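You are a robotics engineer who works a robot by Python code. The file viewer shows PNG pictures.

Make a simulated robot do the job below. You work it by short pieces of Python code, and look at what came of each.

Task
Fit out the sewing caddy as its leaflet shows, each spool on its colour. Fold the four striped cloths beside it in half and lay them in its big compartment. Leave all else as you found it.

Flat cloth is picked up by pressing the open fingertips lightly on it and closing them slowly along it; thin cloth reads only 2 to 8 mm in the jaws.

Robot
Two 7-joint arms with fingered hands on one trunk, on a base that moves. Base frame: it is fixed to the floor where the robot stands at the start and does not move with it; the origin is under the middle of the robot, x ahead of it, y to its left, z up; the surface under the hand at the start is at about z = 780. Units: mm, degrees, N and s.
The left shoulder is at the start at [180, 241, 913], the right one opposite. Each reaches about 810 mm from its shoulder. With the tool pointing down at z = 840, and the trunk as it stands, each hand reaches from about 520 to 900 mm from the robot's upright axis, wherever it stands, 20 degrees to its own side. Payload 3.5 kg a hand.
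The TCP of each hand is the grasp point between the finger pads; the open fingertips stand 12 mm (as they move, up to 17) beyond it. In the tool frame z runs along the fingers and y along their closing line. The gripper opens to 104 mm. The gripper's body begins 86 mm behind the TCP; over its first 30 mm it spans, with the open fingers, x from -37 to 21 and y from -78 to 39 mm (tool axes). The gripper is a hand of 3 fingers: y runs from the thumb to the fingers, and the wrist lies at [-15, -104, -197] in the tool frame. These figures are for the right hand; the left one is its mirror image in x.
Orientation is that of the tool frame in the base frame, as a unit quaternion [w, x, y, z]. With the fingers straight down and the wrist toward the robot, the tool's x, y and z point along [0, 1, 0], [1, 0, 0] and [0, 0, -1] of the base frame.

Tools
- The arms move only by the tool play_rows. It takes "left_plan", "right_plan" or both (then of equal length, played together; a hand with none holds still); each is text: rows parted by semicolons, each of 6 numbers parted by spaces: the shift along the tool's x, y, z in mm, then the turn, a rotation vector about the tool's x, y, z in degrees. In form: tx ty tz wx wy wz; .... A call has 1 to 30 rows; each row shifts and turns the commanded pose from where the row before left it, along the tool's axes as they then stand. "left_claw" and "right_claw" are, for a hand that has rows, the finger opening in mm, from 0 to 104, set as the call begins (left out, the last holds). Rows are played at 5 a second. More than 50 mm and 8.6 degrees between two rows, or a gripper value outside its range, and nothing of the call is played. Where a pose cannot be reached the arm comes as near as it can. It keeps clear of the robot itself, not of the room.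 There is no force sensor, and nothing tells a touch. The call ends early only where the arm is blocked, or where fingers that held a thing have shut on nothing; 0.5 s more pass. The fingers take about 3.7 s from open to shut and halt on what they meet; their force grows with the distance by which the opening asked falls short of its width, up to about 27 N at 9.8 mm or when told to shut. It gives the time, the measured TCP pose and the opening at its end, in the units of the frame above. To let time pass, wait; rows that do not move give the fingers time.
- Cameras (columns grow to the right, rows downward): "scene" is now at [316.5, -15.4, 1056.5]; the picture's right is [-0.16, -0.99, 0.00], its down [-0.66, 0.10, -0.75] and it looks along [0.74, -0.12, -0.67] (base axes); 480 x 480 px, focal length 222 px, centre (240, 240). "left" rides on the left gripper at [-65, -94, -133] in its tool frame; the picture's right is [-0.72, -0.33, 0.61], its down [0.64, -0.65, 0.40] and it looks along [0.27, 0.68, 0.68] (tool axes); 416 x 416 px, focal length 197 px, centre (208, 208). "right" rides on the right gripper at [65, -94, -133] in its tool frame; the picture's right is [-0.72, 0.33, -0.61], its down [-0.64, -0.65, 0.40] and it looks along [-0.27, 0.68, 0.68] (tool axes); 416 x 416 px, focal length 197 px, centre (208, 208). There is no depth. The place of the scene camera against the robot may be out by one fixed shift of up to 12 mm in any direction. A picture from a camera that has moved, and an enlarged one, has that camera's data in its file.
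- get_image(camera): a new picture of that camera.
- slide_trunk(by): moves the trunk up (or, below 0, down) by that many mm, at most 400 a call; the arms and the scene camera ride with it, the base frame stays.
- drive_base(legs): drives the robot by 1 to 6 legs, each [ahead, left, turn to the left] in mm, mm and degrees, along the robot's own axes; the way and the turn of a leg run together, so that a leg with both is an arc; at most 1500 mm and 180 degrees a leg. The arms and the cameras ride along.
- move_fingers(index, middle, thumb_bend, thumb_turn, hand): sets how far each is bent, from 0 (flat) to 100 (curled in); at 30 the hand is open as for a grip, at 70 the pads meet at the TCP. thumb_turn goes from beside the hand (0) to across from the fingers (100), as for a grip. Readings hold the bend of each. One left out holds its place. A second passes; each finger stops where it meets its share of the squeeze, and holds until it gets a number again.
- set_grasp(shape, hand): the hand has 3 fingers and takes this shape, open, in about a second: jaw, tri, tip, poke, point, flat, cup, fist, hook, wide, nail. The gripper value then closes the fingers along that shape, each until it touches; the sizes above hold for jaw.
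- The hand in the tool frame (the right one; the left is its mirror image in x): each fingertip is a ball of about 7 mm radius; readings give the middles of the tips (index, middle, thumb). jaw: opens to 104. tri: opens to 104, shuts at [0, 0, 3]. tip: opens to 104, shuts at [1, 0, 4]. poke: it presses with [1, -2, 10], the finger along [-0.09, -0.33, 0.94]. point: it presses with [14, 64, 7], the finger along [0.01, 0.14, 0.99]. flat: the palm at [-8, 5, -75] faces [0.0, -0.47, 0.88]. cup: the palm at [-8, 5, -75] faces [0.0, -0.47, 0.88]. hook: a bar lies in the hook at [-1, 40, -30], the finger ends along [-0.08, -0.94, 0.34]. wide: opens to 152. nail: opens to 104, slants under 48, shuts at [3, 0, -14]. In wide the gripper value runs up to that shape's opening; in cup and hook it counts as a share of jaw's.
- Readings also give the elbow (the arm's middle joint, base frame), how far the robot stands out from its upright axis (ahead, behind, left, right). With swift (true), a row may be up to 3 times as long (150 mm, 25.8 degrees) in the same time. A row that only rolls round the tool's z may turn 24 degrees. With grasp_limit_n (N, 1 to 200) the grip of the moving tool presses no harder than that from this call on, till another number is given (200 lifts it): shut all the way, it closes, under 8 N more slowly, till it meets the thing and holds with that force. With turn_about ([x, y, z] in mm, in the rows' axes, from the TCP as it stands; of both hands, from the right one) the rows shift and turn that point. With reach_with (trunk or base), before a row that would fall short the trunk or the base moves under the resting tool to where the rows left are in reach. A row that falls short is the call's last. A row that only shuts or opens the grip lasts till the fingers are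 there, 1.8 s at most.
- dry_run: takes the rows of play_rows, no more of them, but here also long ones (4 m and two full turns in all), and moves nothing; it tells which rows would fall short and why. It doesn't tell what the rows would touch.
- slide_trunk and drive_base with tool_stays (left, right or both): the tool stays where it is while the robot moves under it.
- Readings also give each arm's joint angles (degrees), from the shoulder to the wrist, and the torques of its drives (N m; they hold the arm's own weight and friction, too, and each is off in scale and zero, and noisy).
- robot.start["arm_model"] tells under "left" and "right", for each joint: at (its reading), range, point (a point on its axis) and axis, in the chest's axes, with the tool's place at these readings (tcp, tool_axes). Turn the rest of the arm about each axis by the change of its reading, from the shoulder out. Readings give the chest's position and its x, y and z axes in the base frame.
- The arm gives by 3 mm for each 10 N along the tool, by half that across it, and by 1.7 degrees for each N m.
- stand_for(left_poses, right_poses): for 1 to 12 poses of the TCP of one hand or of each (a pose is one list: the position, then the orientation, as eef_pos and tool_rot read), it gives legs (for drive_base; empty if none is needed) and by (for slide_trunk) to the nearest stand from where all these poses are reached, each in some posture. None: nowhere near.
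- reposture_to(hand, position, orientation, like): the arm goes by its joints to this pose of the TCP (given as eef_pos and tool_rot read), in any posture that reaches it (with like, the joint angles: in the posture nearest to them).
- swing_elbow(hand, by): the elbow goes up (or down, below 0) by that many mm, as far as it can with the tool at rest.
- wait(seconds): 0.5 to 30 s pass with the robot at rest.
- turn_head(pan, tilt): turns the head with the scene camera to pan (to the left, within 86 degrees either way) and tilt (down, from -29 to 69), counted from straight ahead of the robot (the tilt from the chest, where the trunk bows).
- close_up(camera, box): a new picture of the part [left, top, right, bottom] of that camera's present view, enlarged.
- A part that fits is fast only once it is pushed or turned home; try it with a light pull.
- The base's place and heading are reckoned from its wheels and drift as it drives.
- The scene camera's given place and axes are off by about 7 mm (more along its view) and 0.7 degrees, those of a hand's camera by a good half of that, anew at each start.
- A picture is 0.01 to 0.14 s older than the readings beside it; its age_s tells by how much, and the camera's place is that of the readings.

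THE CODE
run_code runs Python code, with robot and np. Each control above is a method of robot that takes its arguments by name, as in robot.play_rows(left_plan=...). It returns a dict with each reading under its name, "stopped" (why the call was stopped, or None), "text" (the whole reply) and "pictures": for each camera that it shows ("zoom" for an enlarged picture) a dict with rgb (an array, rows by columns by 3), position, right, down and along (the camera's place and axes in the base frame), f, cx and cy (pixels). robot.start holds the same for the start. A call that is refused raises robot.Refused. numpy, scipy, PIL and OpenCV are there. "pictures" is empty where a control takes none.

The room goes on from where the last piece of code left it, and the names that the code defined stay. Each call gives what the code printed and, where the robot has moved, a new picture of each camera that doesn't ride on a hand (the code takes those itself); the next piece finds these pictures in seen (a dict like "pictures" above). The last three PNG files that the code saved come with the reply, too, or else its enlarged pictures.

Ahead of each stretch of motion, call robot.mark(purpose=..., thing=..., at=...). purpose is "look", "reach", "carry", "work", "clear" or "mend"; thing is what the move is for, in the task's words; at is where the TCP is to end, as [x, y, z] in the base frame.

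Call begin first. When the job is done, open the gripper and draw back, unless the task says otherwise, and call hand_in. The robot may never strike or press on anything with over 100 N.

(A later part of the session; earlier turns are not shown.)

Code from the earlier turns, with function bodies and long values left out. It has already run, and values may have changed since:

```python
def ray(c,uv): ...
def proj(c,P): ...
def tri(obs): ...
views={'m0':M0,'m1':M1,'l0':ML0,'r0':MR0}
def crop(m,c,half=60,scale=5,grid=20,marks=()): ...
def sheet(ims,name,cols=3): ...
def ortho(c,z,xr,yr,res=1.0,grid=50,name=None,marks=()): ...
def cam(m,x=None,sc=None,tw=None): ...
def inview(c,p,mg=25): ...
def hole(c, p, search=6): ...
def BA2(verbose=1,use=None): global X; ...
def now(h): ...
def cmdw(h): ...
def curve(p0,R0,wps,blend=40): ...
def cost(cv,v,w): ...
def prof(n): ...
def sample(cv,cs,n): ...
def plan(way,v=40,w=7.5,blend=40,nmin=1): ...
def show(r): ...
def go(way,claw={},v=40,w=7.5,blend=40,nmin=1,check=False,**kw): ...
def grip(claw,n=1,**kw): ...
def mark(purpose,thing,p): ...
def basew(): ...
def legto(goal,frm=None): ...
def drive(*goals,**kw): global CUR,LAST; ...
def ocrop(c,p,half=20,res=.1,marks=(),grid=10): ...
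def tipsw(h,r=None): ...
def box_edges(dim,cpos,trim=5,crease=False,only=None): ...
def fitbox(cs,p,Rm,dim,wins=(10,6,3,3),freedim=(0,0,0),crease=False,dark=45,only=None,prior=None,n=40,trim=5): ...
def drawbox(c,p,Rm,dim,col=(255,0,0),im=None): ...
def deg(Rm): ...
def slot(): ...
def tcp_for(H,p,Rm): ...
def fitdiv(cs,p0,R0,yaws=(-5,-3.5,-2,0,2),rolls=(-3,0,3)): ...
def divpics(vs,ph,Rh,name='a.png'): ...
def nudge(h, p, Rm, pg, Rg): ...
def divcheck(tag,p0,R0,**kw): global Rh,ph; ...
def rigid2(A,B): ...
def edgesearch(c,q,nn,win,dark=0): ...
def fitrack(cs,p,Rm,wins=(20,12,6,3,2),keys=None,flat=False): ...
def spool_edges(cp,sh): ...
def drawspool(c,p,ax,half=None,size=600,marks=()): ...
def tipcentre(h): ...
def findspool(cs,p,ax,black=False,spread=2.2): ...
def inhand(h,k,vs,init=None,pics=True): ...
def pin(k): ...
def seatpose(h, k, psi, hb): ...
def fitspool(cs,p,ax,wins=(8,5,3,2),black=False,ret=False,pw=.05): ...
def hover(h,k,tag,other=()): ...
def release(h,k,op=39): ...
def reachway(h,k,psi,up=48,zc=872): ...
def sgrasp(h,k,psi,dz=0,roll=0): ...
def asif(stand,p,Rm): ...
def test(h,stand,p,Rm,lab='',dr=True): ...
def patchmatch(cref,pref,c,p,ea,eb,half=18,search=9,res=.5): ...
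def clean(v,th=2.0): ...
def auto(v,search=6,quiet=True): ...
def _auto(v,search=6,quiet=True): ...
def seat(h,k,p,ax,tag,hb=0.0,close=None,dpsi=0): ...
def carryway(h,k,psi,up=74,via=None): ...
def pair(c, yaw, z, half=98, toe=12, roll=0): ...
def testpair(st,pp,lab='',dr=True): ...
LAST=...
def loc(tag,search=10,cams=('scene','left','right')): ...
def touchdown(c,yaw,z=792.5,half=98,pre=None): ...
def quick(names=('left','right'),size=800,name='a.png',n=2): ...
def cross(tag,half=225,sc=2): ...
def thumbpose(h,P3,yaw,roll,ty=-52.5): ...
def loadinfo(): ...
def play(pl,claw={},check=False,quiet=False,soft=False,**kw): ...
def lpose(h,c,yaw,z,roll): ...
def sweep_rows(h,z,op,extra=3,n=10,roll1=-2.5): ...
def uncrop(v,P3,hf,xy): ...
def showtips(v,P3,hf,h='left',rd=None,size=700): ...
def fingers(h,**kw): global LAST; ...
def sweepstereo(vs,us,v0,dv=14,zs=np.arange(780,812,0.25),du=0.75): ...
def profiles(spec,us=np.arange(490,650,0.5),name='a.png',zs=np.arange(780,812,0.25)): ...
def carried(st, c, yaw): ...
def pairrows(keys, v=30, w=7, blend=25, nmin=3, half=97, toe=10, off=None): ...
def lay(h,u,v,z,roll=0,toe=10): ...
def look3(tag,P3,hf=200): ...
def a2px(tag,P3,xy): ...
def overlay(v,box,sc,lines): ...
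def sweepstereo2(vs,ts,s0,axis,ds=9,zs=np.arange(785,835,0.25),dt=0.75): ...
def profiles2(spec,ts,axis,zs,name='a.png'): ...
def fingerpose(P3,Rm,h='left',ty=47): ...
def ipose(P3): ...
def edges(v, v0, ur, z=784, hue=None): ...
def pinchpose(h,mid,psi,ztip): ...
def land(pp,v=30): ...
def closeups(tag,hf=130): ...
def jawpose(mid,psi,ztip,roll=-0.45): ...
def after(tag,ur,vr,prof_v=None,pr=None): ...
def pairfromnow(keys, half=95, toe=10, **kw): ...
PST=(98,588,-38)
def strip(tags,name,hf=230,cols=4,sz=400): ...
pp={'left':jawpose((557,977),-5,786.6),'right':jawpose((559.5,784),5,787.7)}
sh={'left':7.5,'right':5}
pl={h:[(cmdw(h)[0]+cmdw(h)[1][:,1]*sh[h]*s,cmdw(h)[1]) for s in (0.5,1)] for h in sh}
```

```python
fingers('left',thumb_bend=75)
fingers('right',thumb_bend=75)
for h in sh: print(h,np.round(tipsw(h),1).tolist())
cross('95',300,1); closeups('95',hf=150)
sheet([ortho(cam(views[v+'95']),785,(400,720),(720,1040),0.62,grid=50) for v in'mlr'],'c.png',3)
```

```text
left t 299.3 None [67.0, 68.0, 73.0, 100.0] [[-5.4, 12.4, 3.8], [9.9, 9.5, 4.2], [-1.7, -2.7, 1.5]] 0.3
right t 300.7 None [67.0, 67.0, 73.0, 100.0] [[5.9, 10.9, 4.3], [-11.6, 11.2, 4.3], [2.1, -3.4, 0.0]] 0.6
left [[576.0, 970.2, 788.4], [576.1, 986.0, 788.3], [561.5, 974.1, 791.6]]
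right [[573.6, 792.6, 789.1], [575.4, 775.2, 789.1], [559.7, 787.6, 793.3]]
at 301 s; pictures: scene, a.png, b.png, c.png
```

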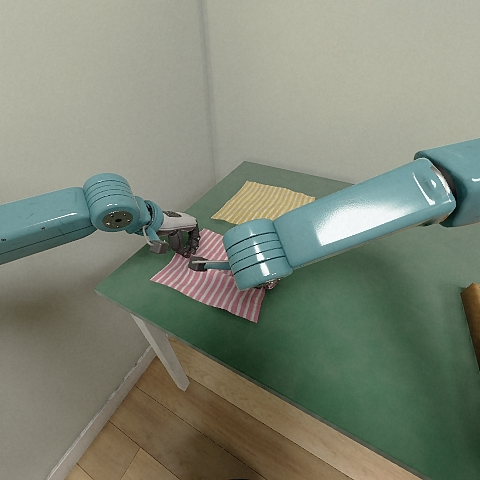

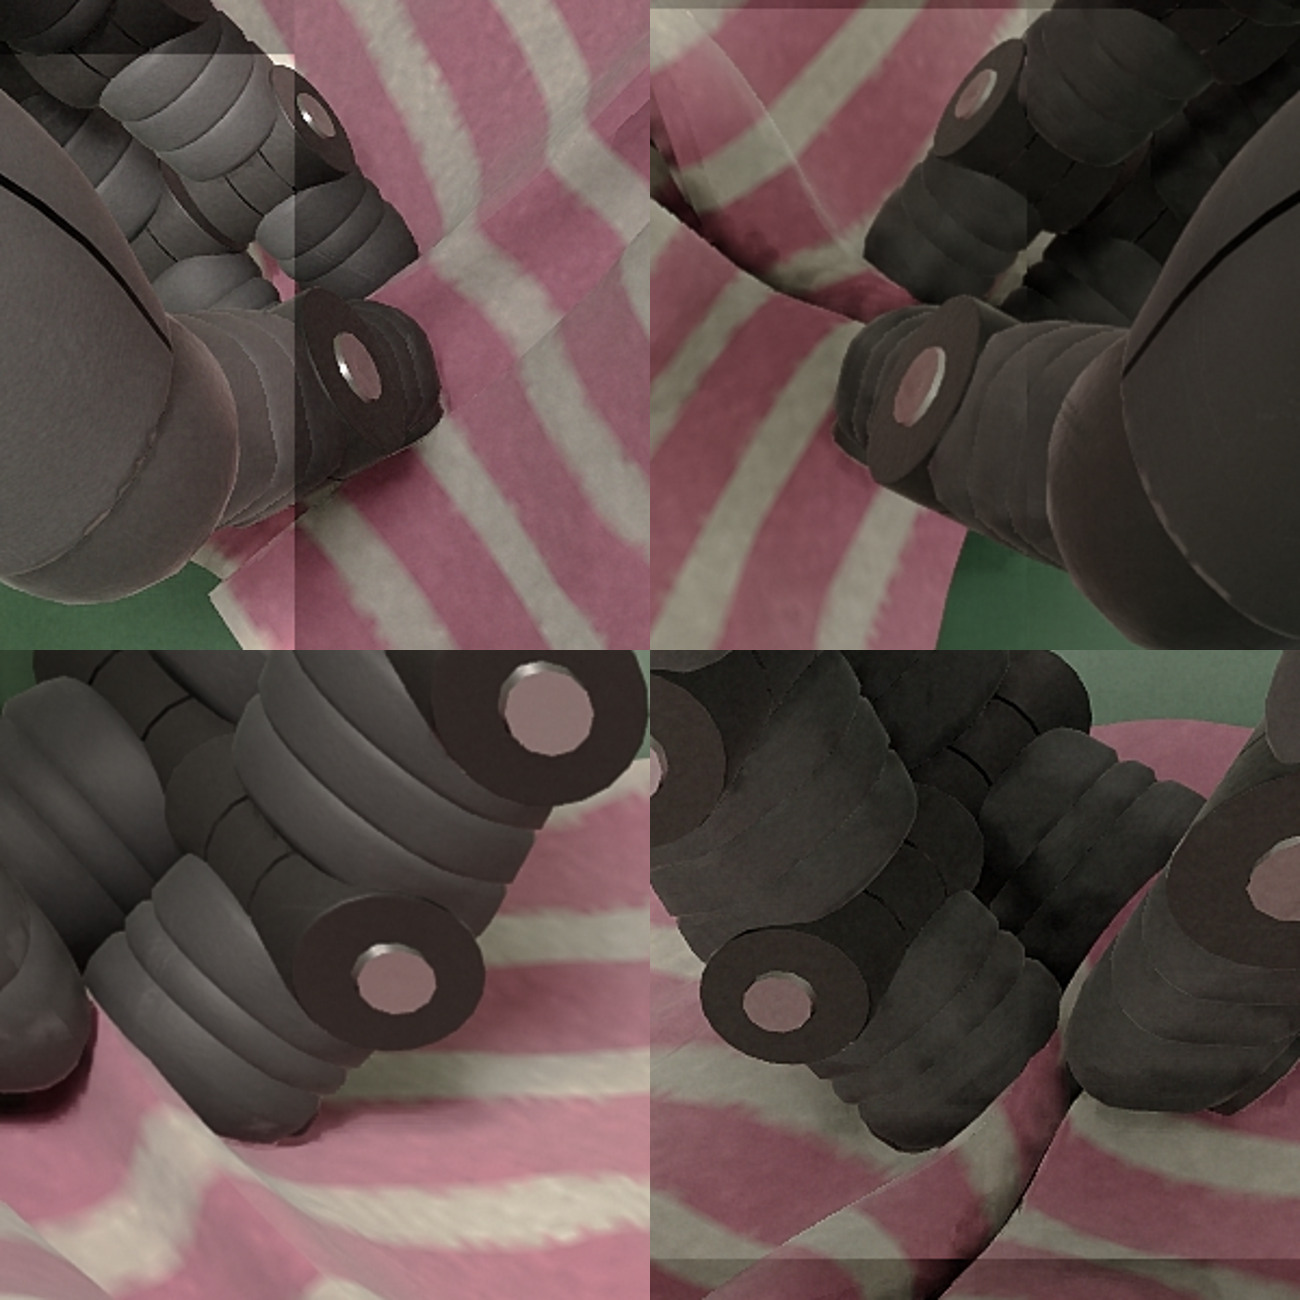

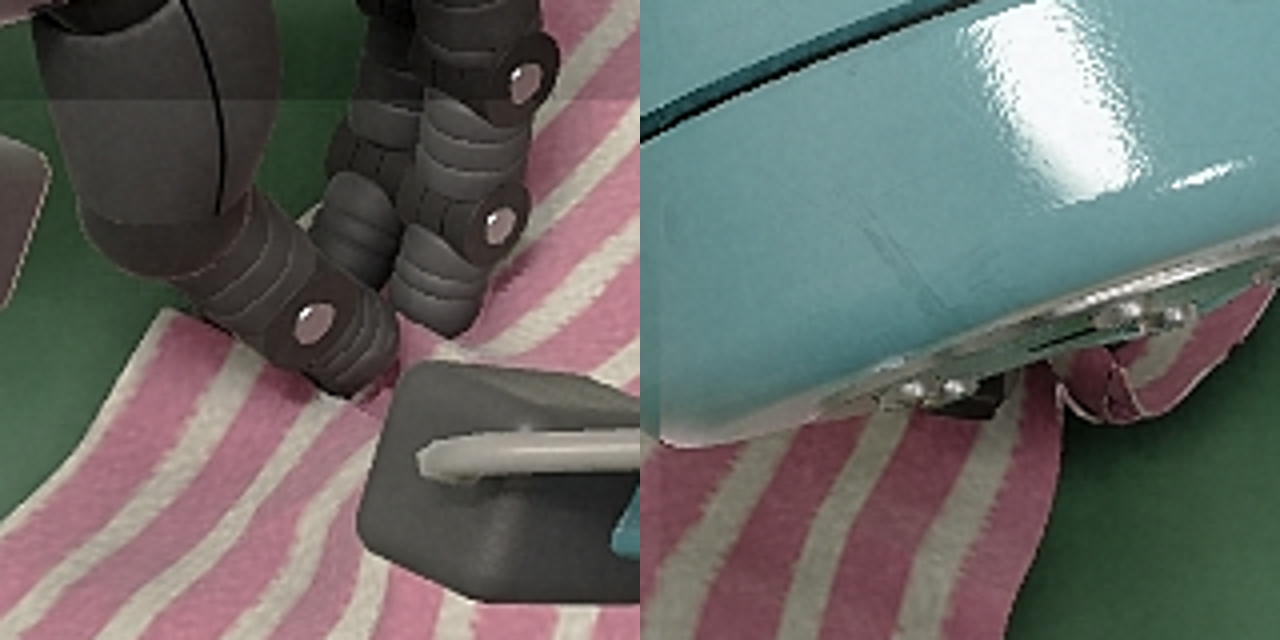

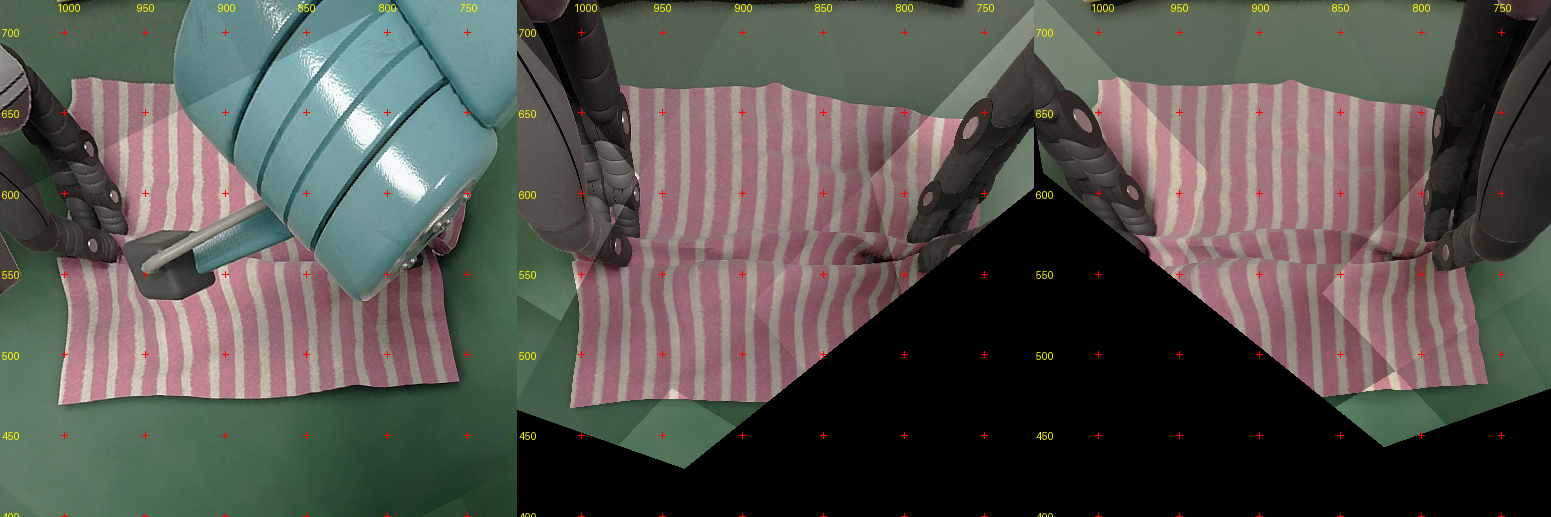

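```python
fingers('right',index=75,middle=75)
p,Rm=cmdw('left')
mark('mend','pink cloth',p+[12,0,0])
play({'left':[(p+[0,0,6],Rm),(p+[2,0,14],Rm),(p+[4,0,20],Rm)]},soft=True)
fingers('left',thumb_bend=46)
after('96',(400,720),(720,1040))
profiles2([(('l96','r96'),v) for v in (900,935,960,980)],np.arange(495,625,0.5),0,np.arange(778,815,0.25),'c.png')
```

```text
right t 301.6 None [70.0, 72.0, 68.0, 100.0] [[6.8, 8.2, 4.1], [-10.8, 3.9, 1.5], [3.1, -6.1, 1.1]] 0.0
t 302.7 stop None
 left [568.4 976.7 810.3] err [-0.   0.4  0. ] [-0.1  0.1 -0.1] open 0.0 q [94, 43, -79, 104, 62, -62, 33]
 right [564.7 786.1 792.7] err [0.2 1.6 1.4] [ 0.  -0.  -0.2] open 0.0 q [120, 12, -112, 113, -117, 88, -54] left joints allow a turn about the tool's z of: [110.0, -170.0]
left t 304.4 None [67.0, 67.0, 49.0, 100.0] [[-7.0, 11.4, 4.7], [10.4, 11.1, 3.9], [2.5, -39.2, 2.6]] 36.0
left [[579.0, 968.7, 805.9], [580.2, 986.1, 806.6], [529.4, 982.6, 807.7]] [[-7.0, 11.4, 4.7], [10.4, 11.1, 3.9], [2.5, -39.2, 2.6]]
right [[571.6, 793.6, 789.7], [569.2, 776.3, 792.2], [557.2, 788.7, 790.5]] [[6.9, 7.5, 3.1], [-10.1, 3.7, 0.5], [3.2, -7.3, 2.2]]
at 304 s; pictures: scene, a.png, b.png, c.png
```

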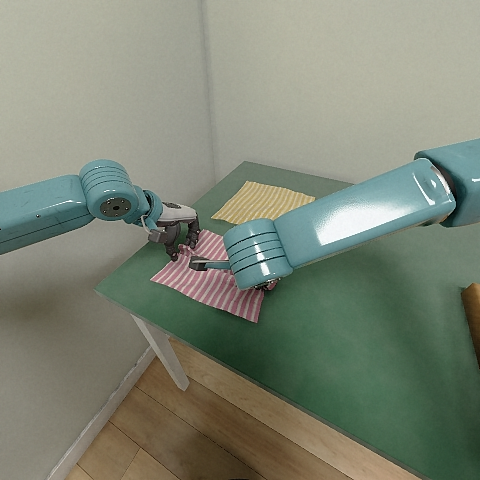

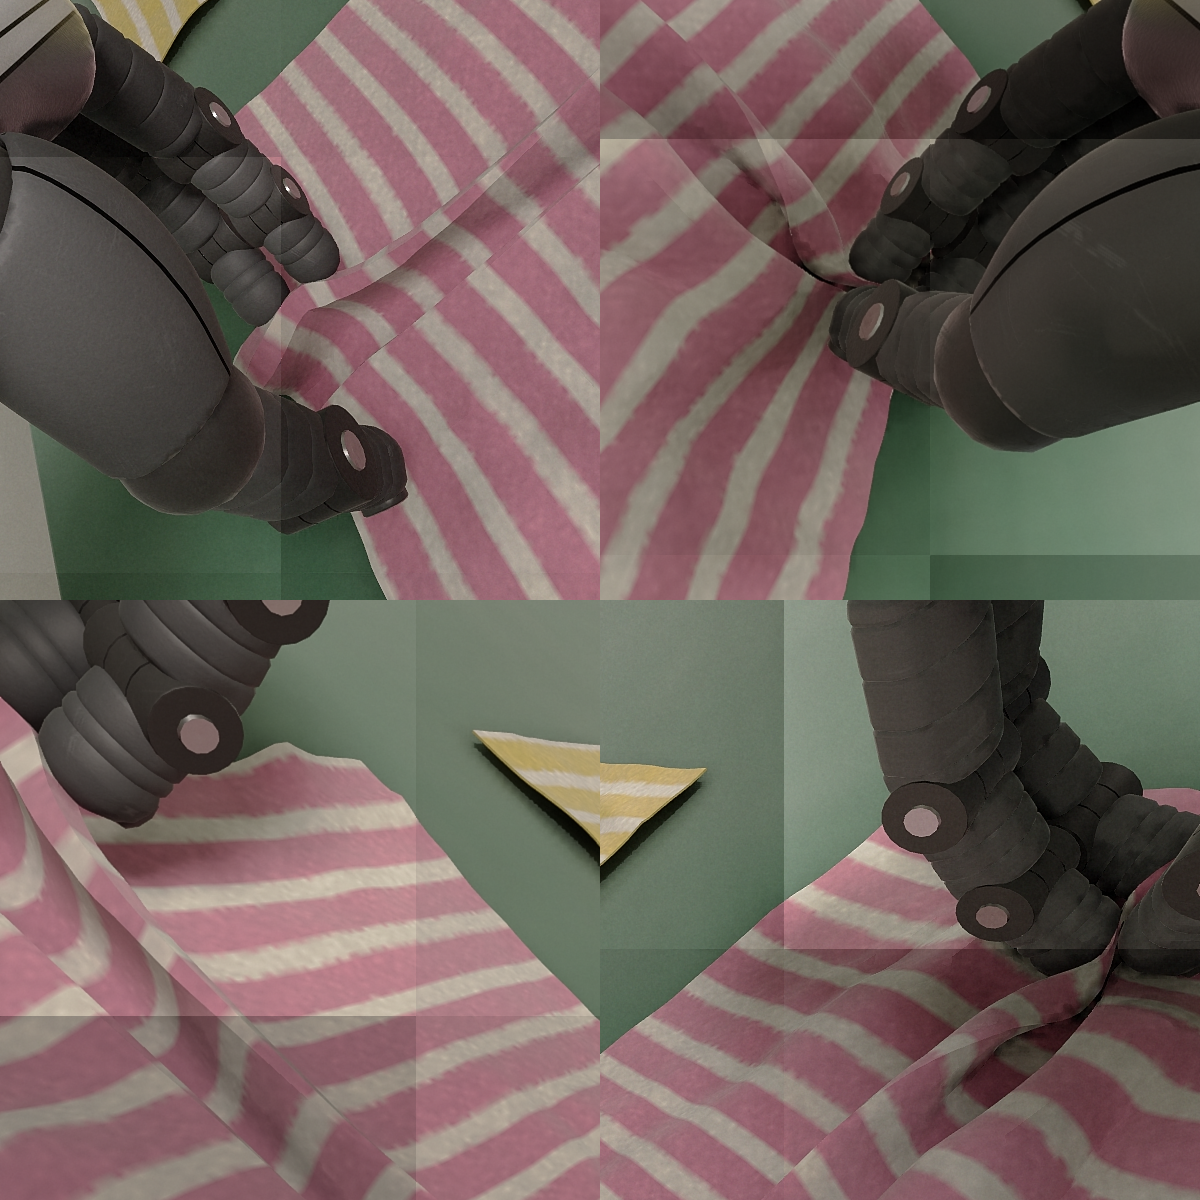

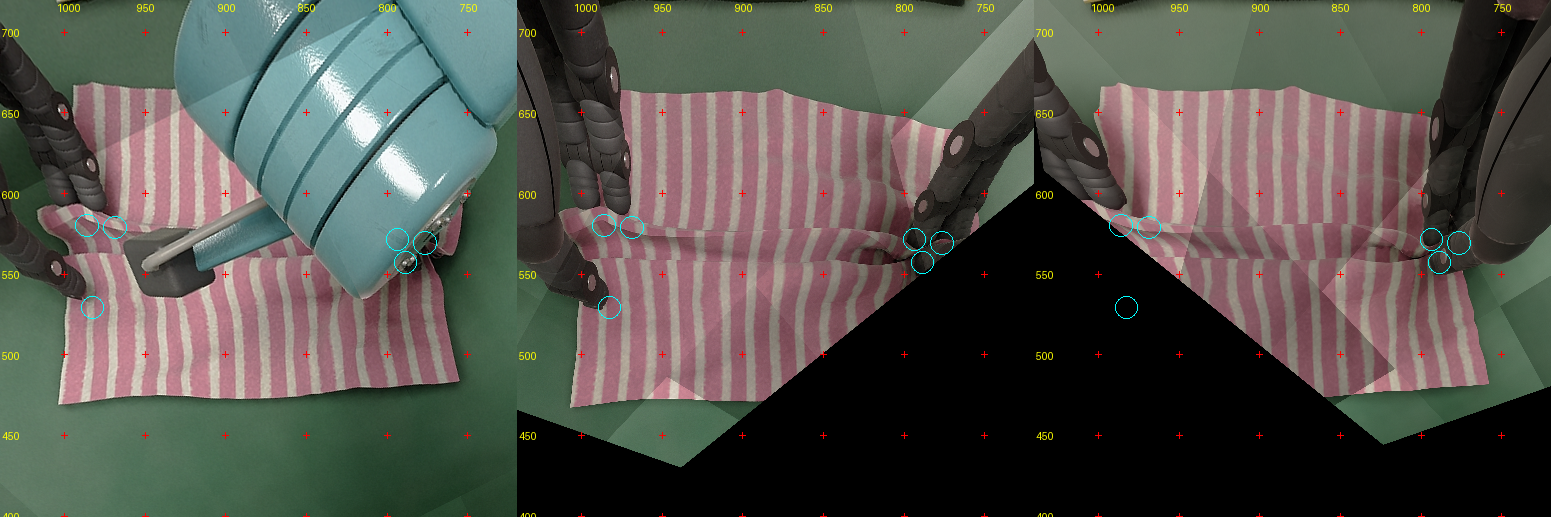

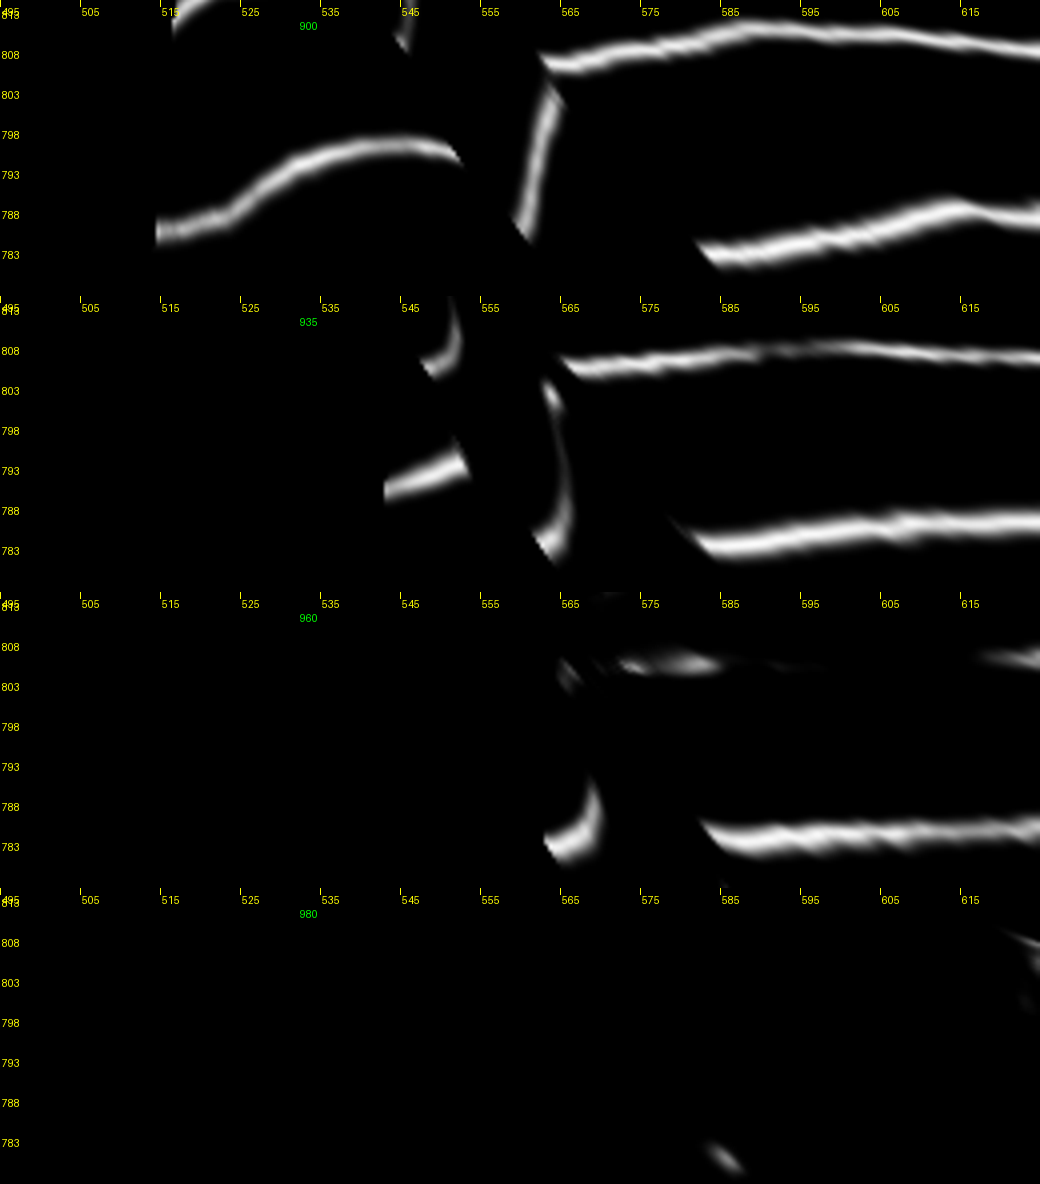

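```python
p,Rm=cmdw('left')
mark('reach','pink cloth',p+[1.5,0,-8.5])
play({'left':[(p+[1.5,0,-5],Rm),(p+[1.5,0,-8.5],Rm)]},soft=True)
fingers('left',thumb_bend=75)
print(np.round(tipsw('left'),1).tolist())
cross('97',300,1); closeups('97',hf=150)
```

```text
t 305.1 stop None
 left [569.9 976.3 802. ] err [-0.1 -0.   0.2] [ 0.1  0.1 -0.1] open 36.0 q [94, 42, -79, 104, 61, -62, 33]
 right [564.7 786.1 792.7] err [0.2 1.6 1.4] [ 0.2 -0.  -0.2] open 0.0 q [120, 12, -112, 113, -117, 88, -54] left joints allow a turn about the tool's z of: [110.0, -160.0]
left t 306.5 None [66.0, 67.0, 74.0, 100.0] [[-6.2, 12.0, 4.1], [10.4, 11.1, 3.9], [-2.0, -2.0, 0.5]] 0.0
[[581.2, 969.1, 798.1], [581.7, 985.8, 798.2], [567.6, 974.6, 801.6]]
at 306 s; pictures: scene, a.png, b.png
```

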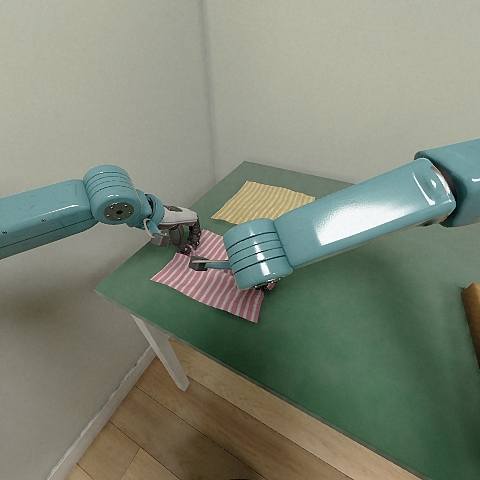

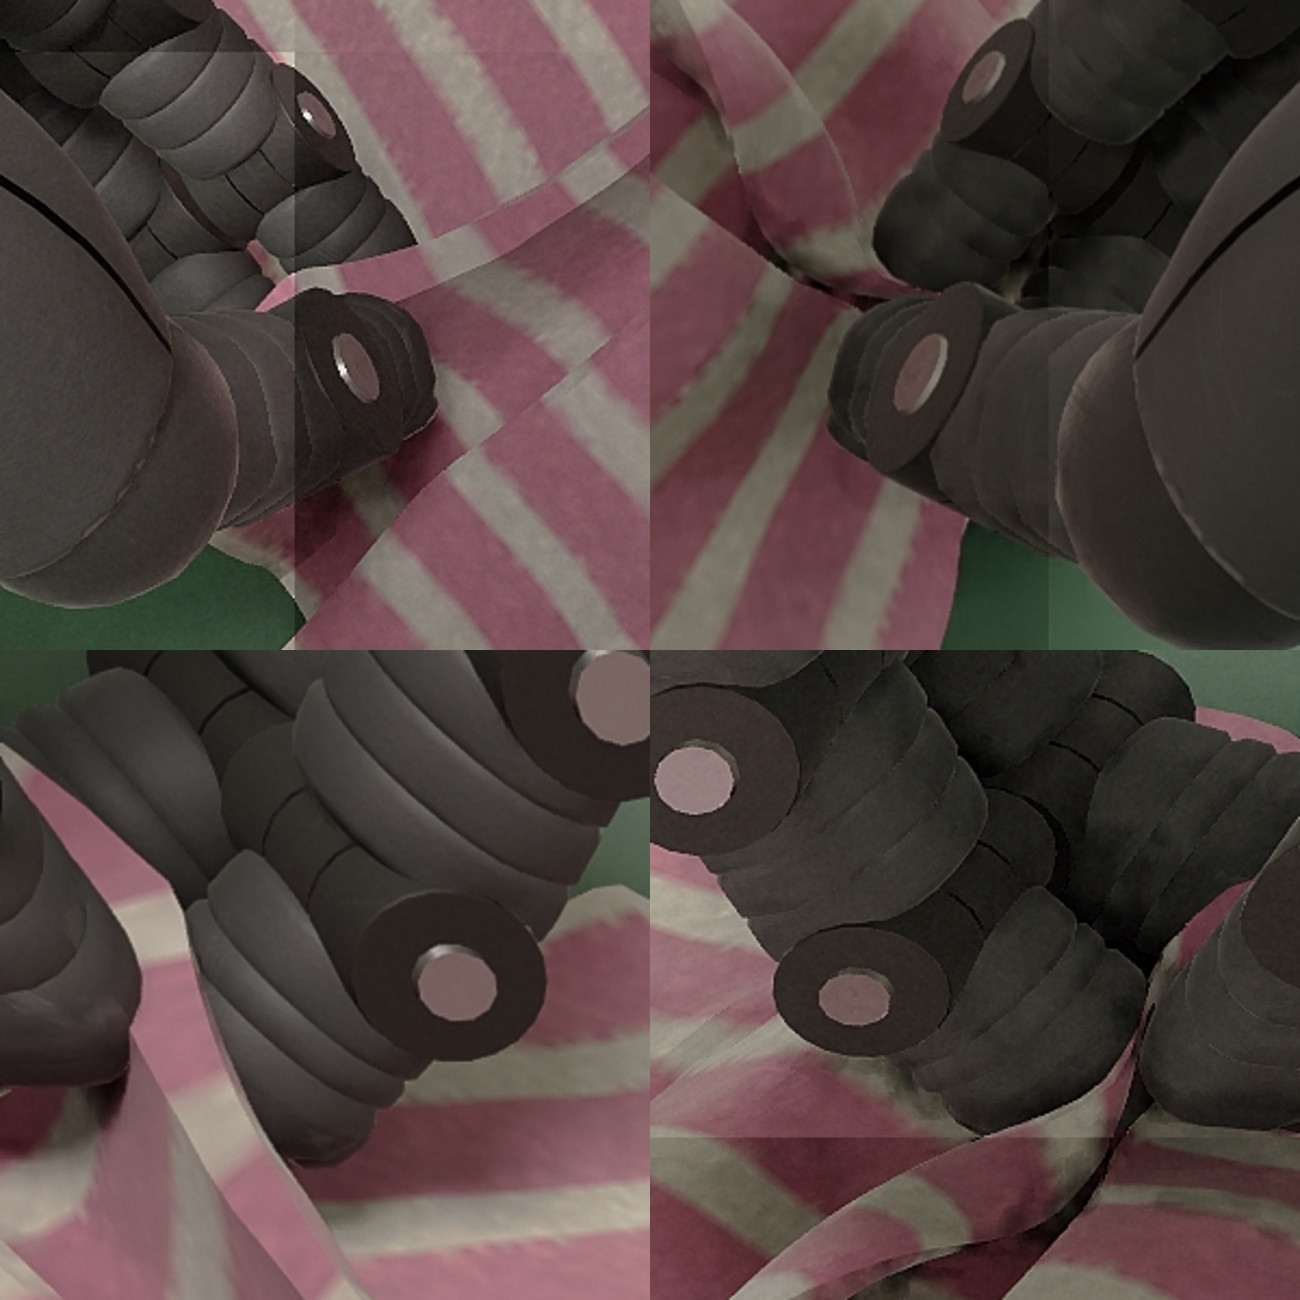

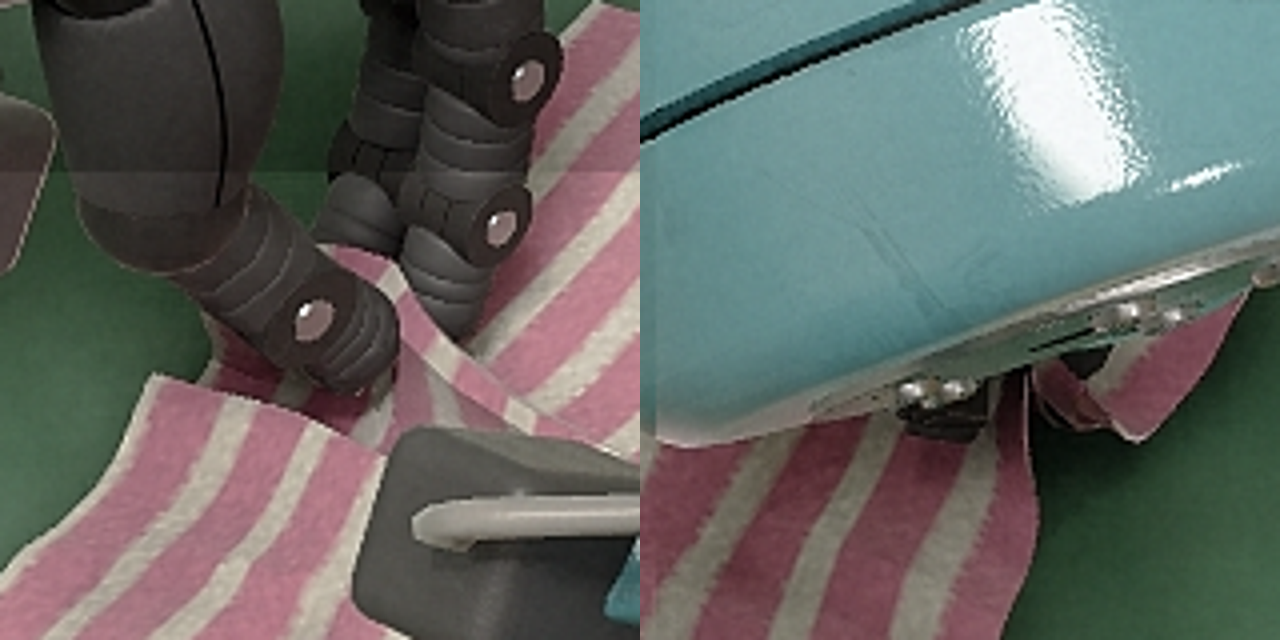

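```python
fingers('left',index=75,middle=75)
mark('work','pink cloth',(567,882,930))
pl={}
for h,d in(('left',[-2,0,38]),('right',[1,0,33])):
    p,Rm=cmdw(h); pl[h]=[(p+np.array(d)*s,Rm) for s in(0.15,0.42,0.75,1)]
play(pl,soft=True)
after('98',(400,720),(720,1040))
```

```text
left t 307.3 None [70.0, 73.0, 72.0, 100.0] [[-5.3, 9.5, 2.9], [9.3, 1.9, -3.1], [-1.9, -5.0, 1.6]] 0.0
t 308.6 stop None
 left [567.6 976.7 840. ] err [-0.3  0.3  0.2] [-0.1  0.1 -0.1] open 0.0 q [97, 43, -77, 105, 65, -66, 32]
 right [565.4 784.9 824.1] err [-0.1  0.5 -0.2] [-0.1  0.  -0. ] open 0.0 q [124, 13, -109, 114, -113, 90, -56] left joints allow a turn about the tool's z of: [120.0, -160.0] right joints allow a turn about the tool's z of: [270.0, -80.0]
left [[575.2, 969.9, 837.0], [567.7, 986.9, 845.5], [562.8, 974.0, 838.0]] [[-6.1, 8.1, 3.1], [10.2, -0.8, -5.5], [-3.1, -4.6, 2.0]]
right [[570.9, 792.7, 821.7], [566.0, 774.0, 828.8], [556.6, 787.1, 822.2]] [[7.3, 6.2, 2.4], [-10.9, -0.3, -4.7], [3.0, -8.5, 1.8]]
at 309 s; pictures: scene, a.png, b.png
```

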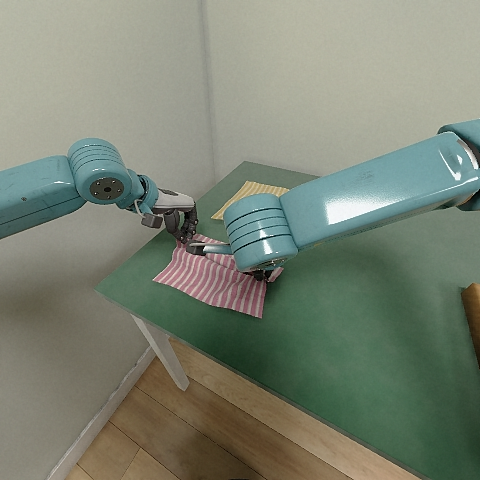

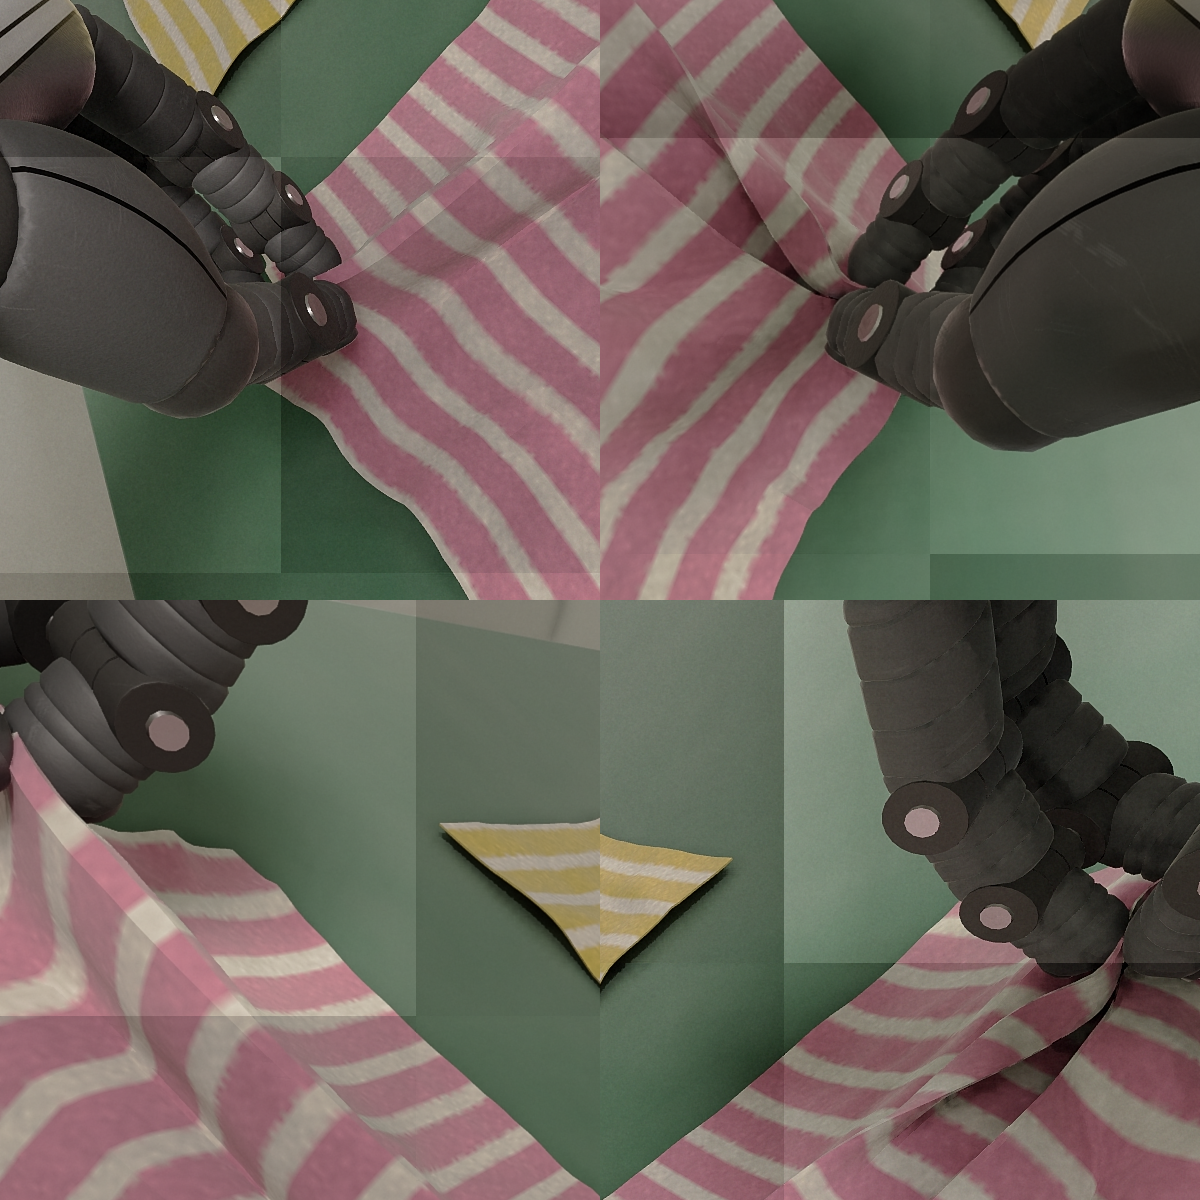

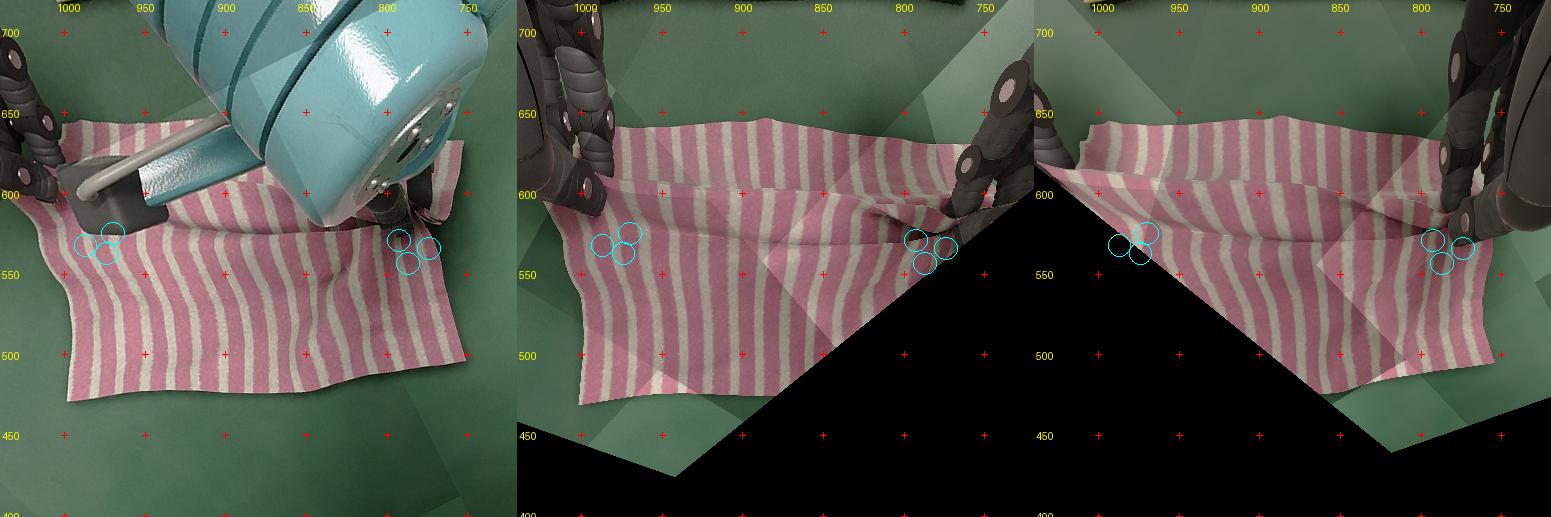

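```python
c_,y_=carried(PST,(577,262),-90); print(c_,y_)
pl=pairfromnow([(566,881,915,-1,0),(*c_,950,y_,0)],half=95,toe=10,v=30,w=6,blend=45)
n=len(pl['left'])
for i in range(n):
    s=min(1,(i+1)/(0.6*n))
    pl['left'][i]=(pl['left'][i][0]+[0,0,16*s],pl['left'][i][1]); pl['right'][i]=(pl['right'][i][0]+[0,0,-4*s],pl['right'][i][1])
for i in range(n): print(np.round(pl['left'][i][0]),np.round(pl['right'][i][0]),round(np.linalg.norm(pl['left'][i][0]-pl['right'][i][0])))
print(play(pl,check=True))
```

```text
[583.4 882.6] -25.998527841688194
[568. 976. 858.] [565. 785. 841.] 192
[568. 976. 889.] [565. 785. 871.] 192
[571. 976. 918.] [563. 786. 900.] 192
[583. 976. 939.] [558. 787. 919.] 191
[597. 974. 948.] [553. 789. 928.] 191
[610. 972. 957.] [547. 792. 937.] 191
[620. 969. 963.] [544. 795. 943.] 191
[625. 968. 966.] [542. 797. 946.] 191
8 rows: ['every row is in reach']
True
at 309 s; pictures: scene
```

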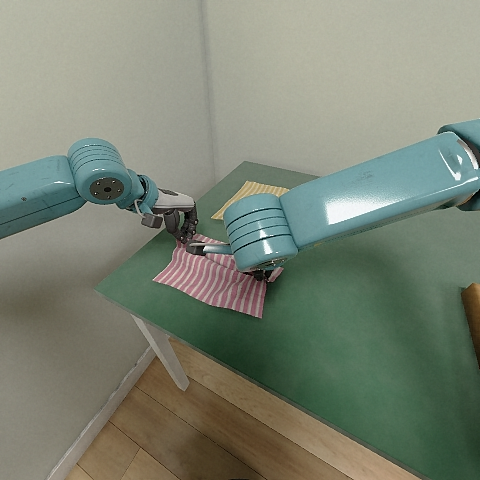

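```python
mark('work','pink cloth',(*c_,950))
play(pl,soft=True)
look3('99',(583,882,880))
```

```text
t 310.9 stop None
 left [625.1 968.1 966.4] err [0.1 0.1 0.4] [-0.1  0.2  0.1] open 0.0 q [109, 26, -67, 69, 95, -78, -19]
 right [541.4 798.  945.4] err [-0.4  0.8 -0.6] [ 0.2  0.2 -0.1] open 0.0 q [138, 4, -101, 100, -88, 102, -49] left joints allow a turn about the tool's z of: [40.0, -140.0] right joints allow a turn about the tool's z of: [260.0, -110.0]
at 312 s; pictures: scene, a.png, b.png
```

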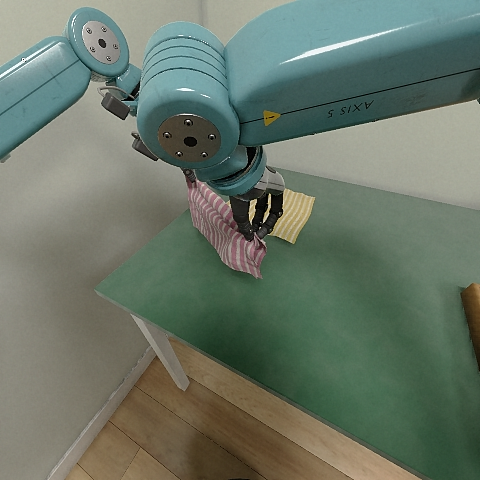

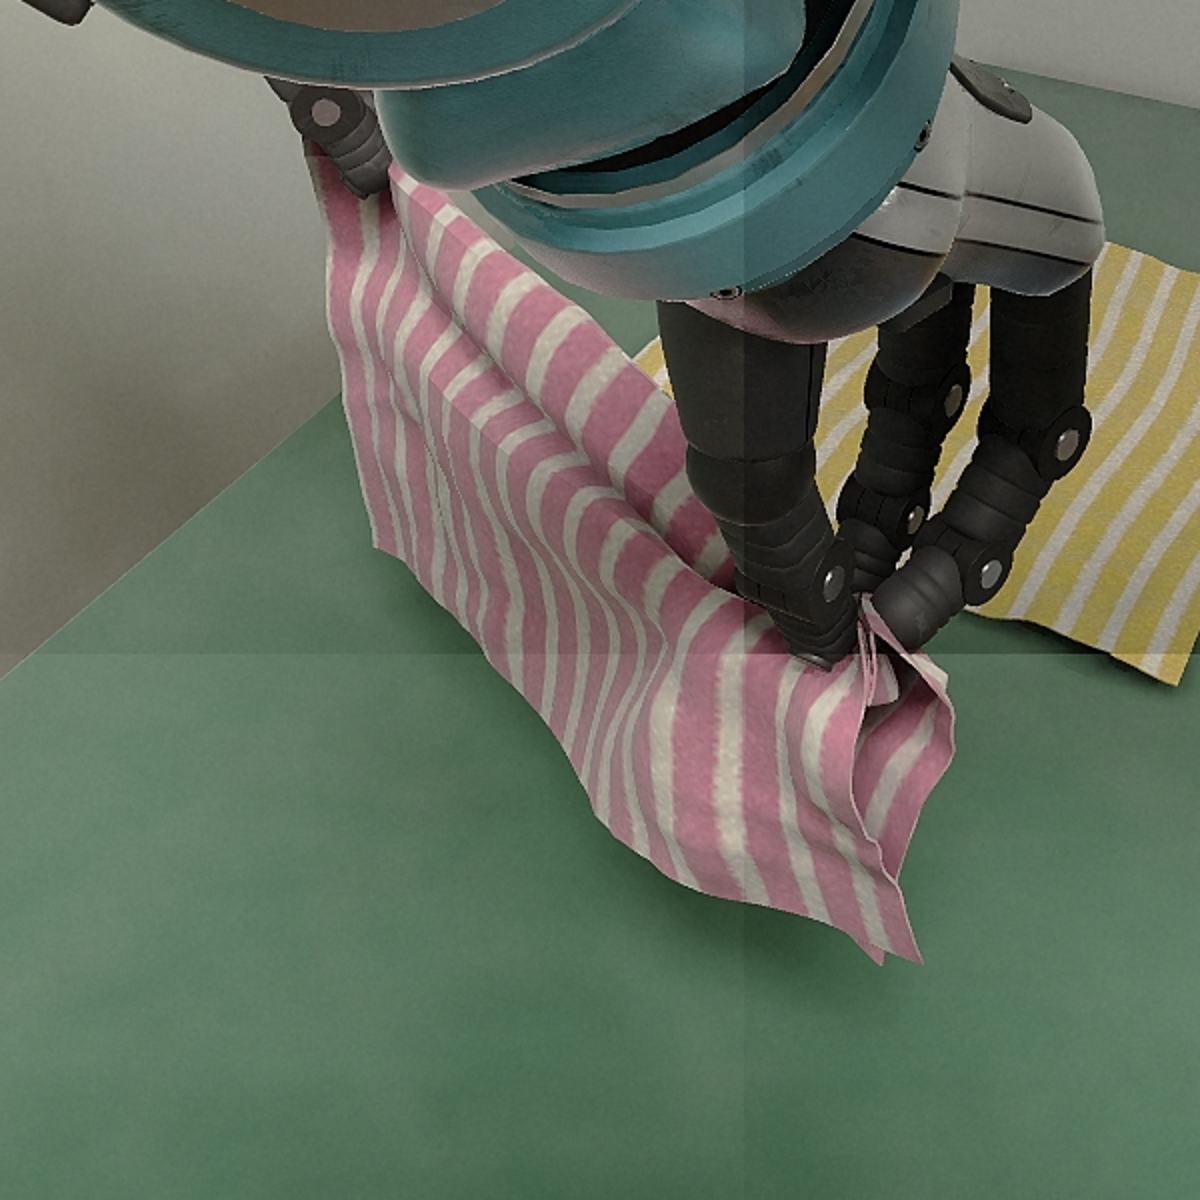

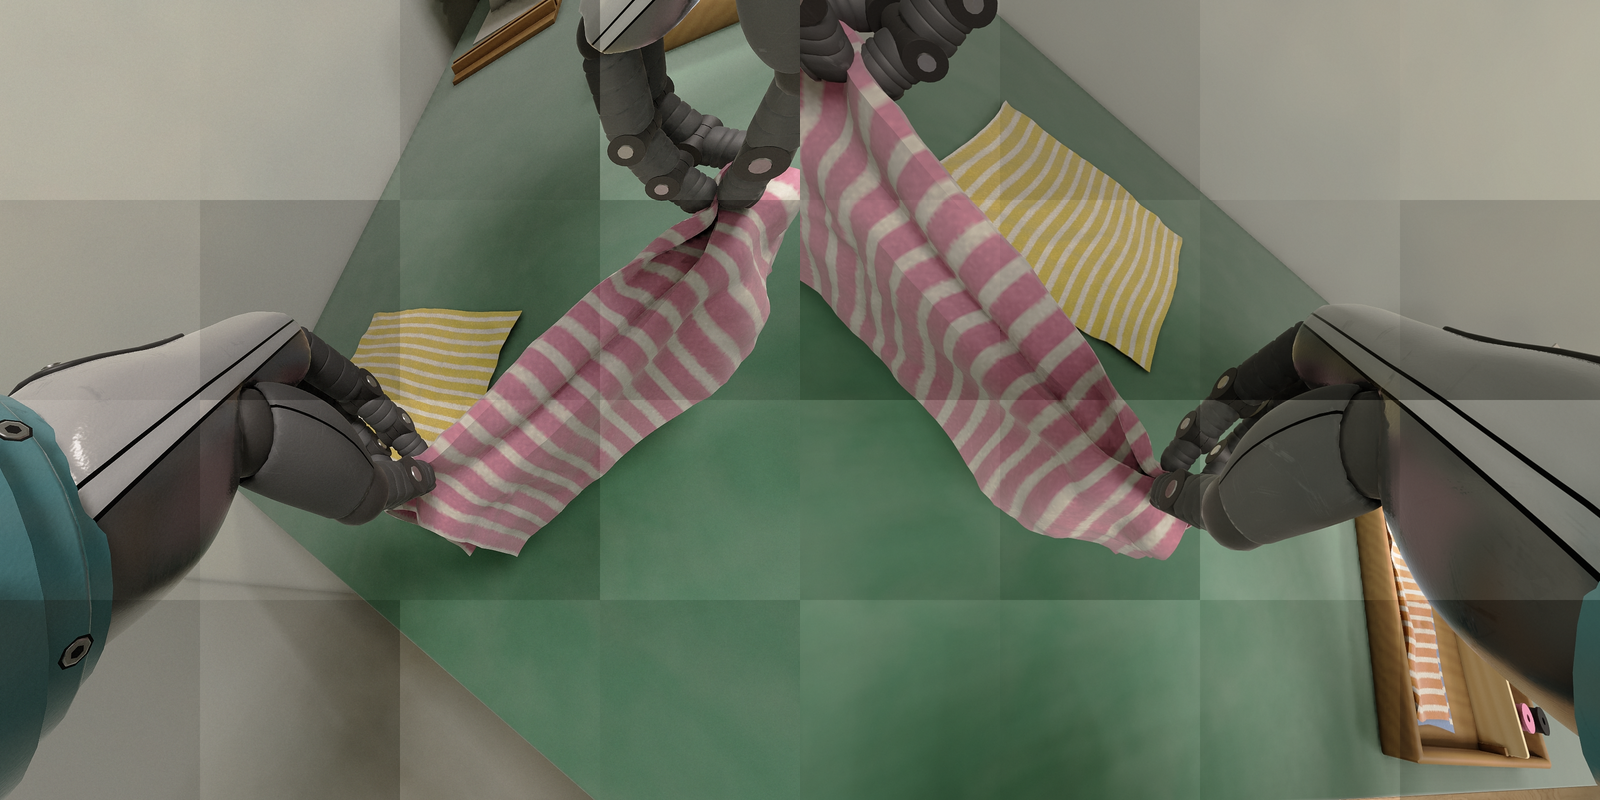

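```python
cm=cam(views['m99']); o=np.clip(proj(cm,np.array((583,882,880.))),300,1620).astype(int)-300
cl=cam(views['l99']); cr=cam(views['r99']); s=1664/800
print('near-left',tri([(cm,o+np.array([373,547])/2),(cl,np.array([517,555])*s)]))
print('near-left alt',tri([(cm,o+np.array([373,547])/2),(cl,np.array([472,555])*s)]))
# right corners on the plane through the right end
for q in ((883,964),(922,963)):
    d=ray(cm,o+np.array(q)/2); nrm=np.array([np.sin(np.radians(26)),np.cos(np.radians(26)),0]); P0=now('right')[0]-nrm*28
    print(cm['position']+d*((P0-cm['position'])@nrm)/(d@nrm))
crop(views['l99'],np.array([480,530])*s,150,4,20).save('a.png')
```

```text
near-left (array([621.2, 989.4, 829.7]), [1.1, 1.1])
near-left alt (array([ 659. , 1011.6,  801.5]), [8.5, 8.5])
[522.6 776.  861.8]
[533.8 770.6 852.3]
at 312 s; pictures: a.png
```

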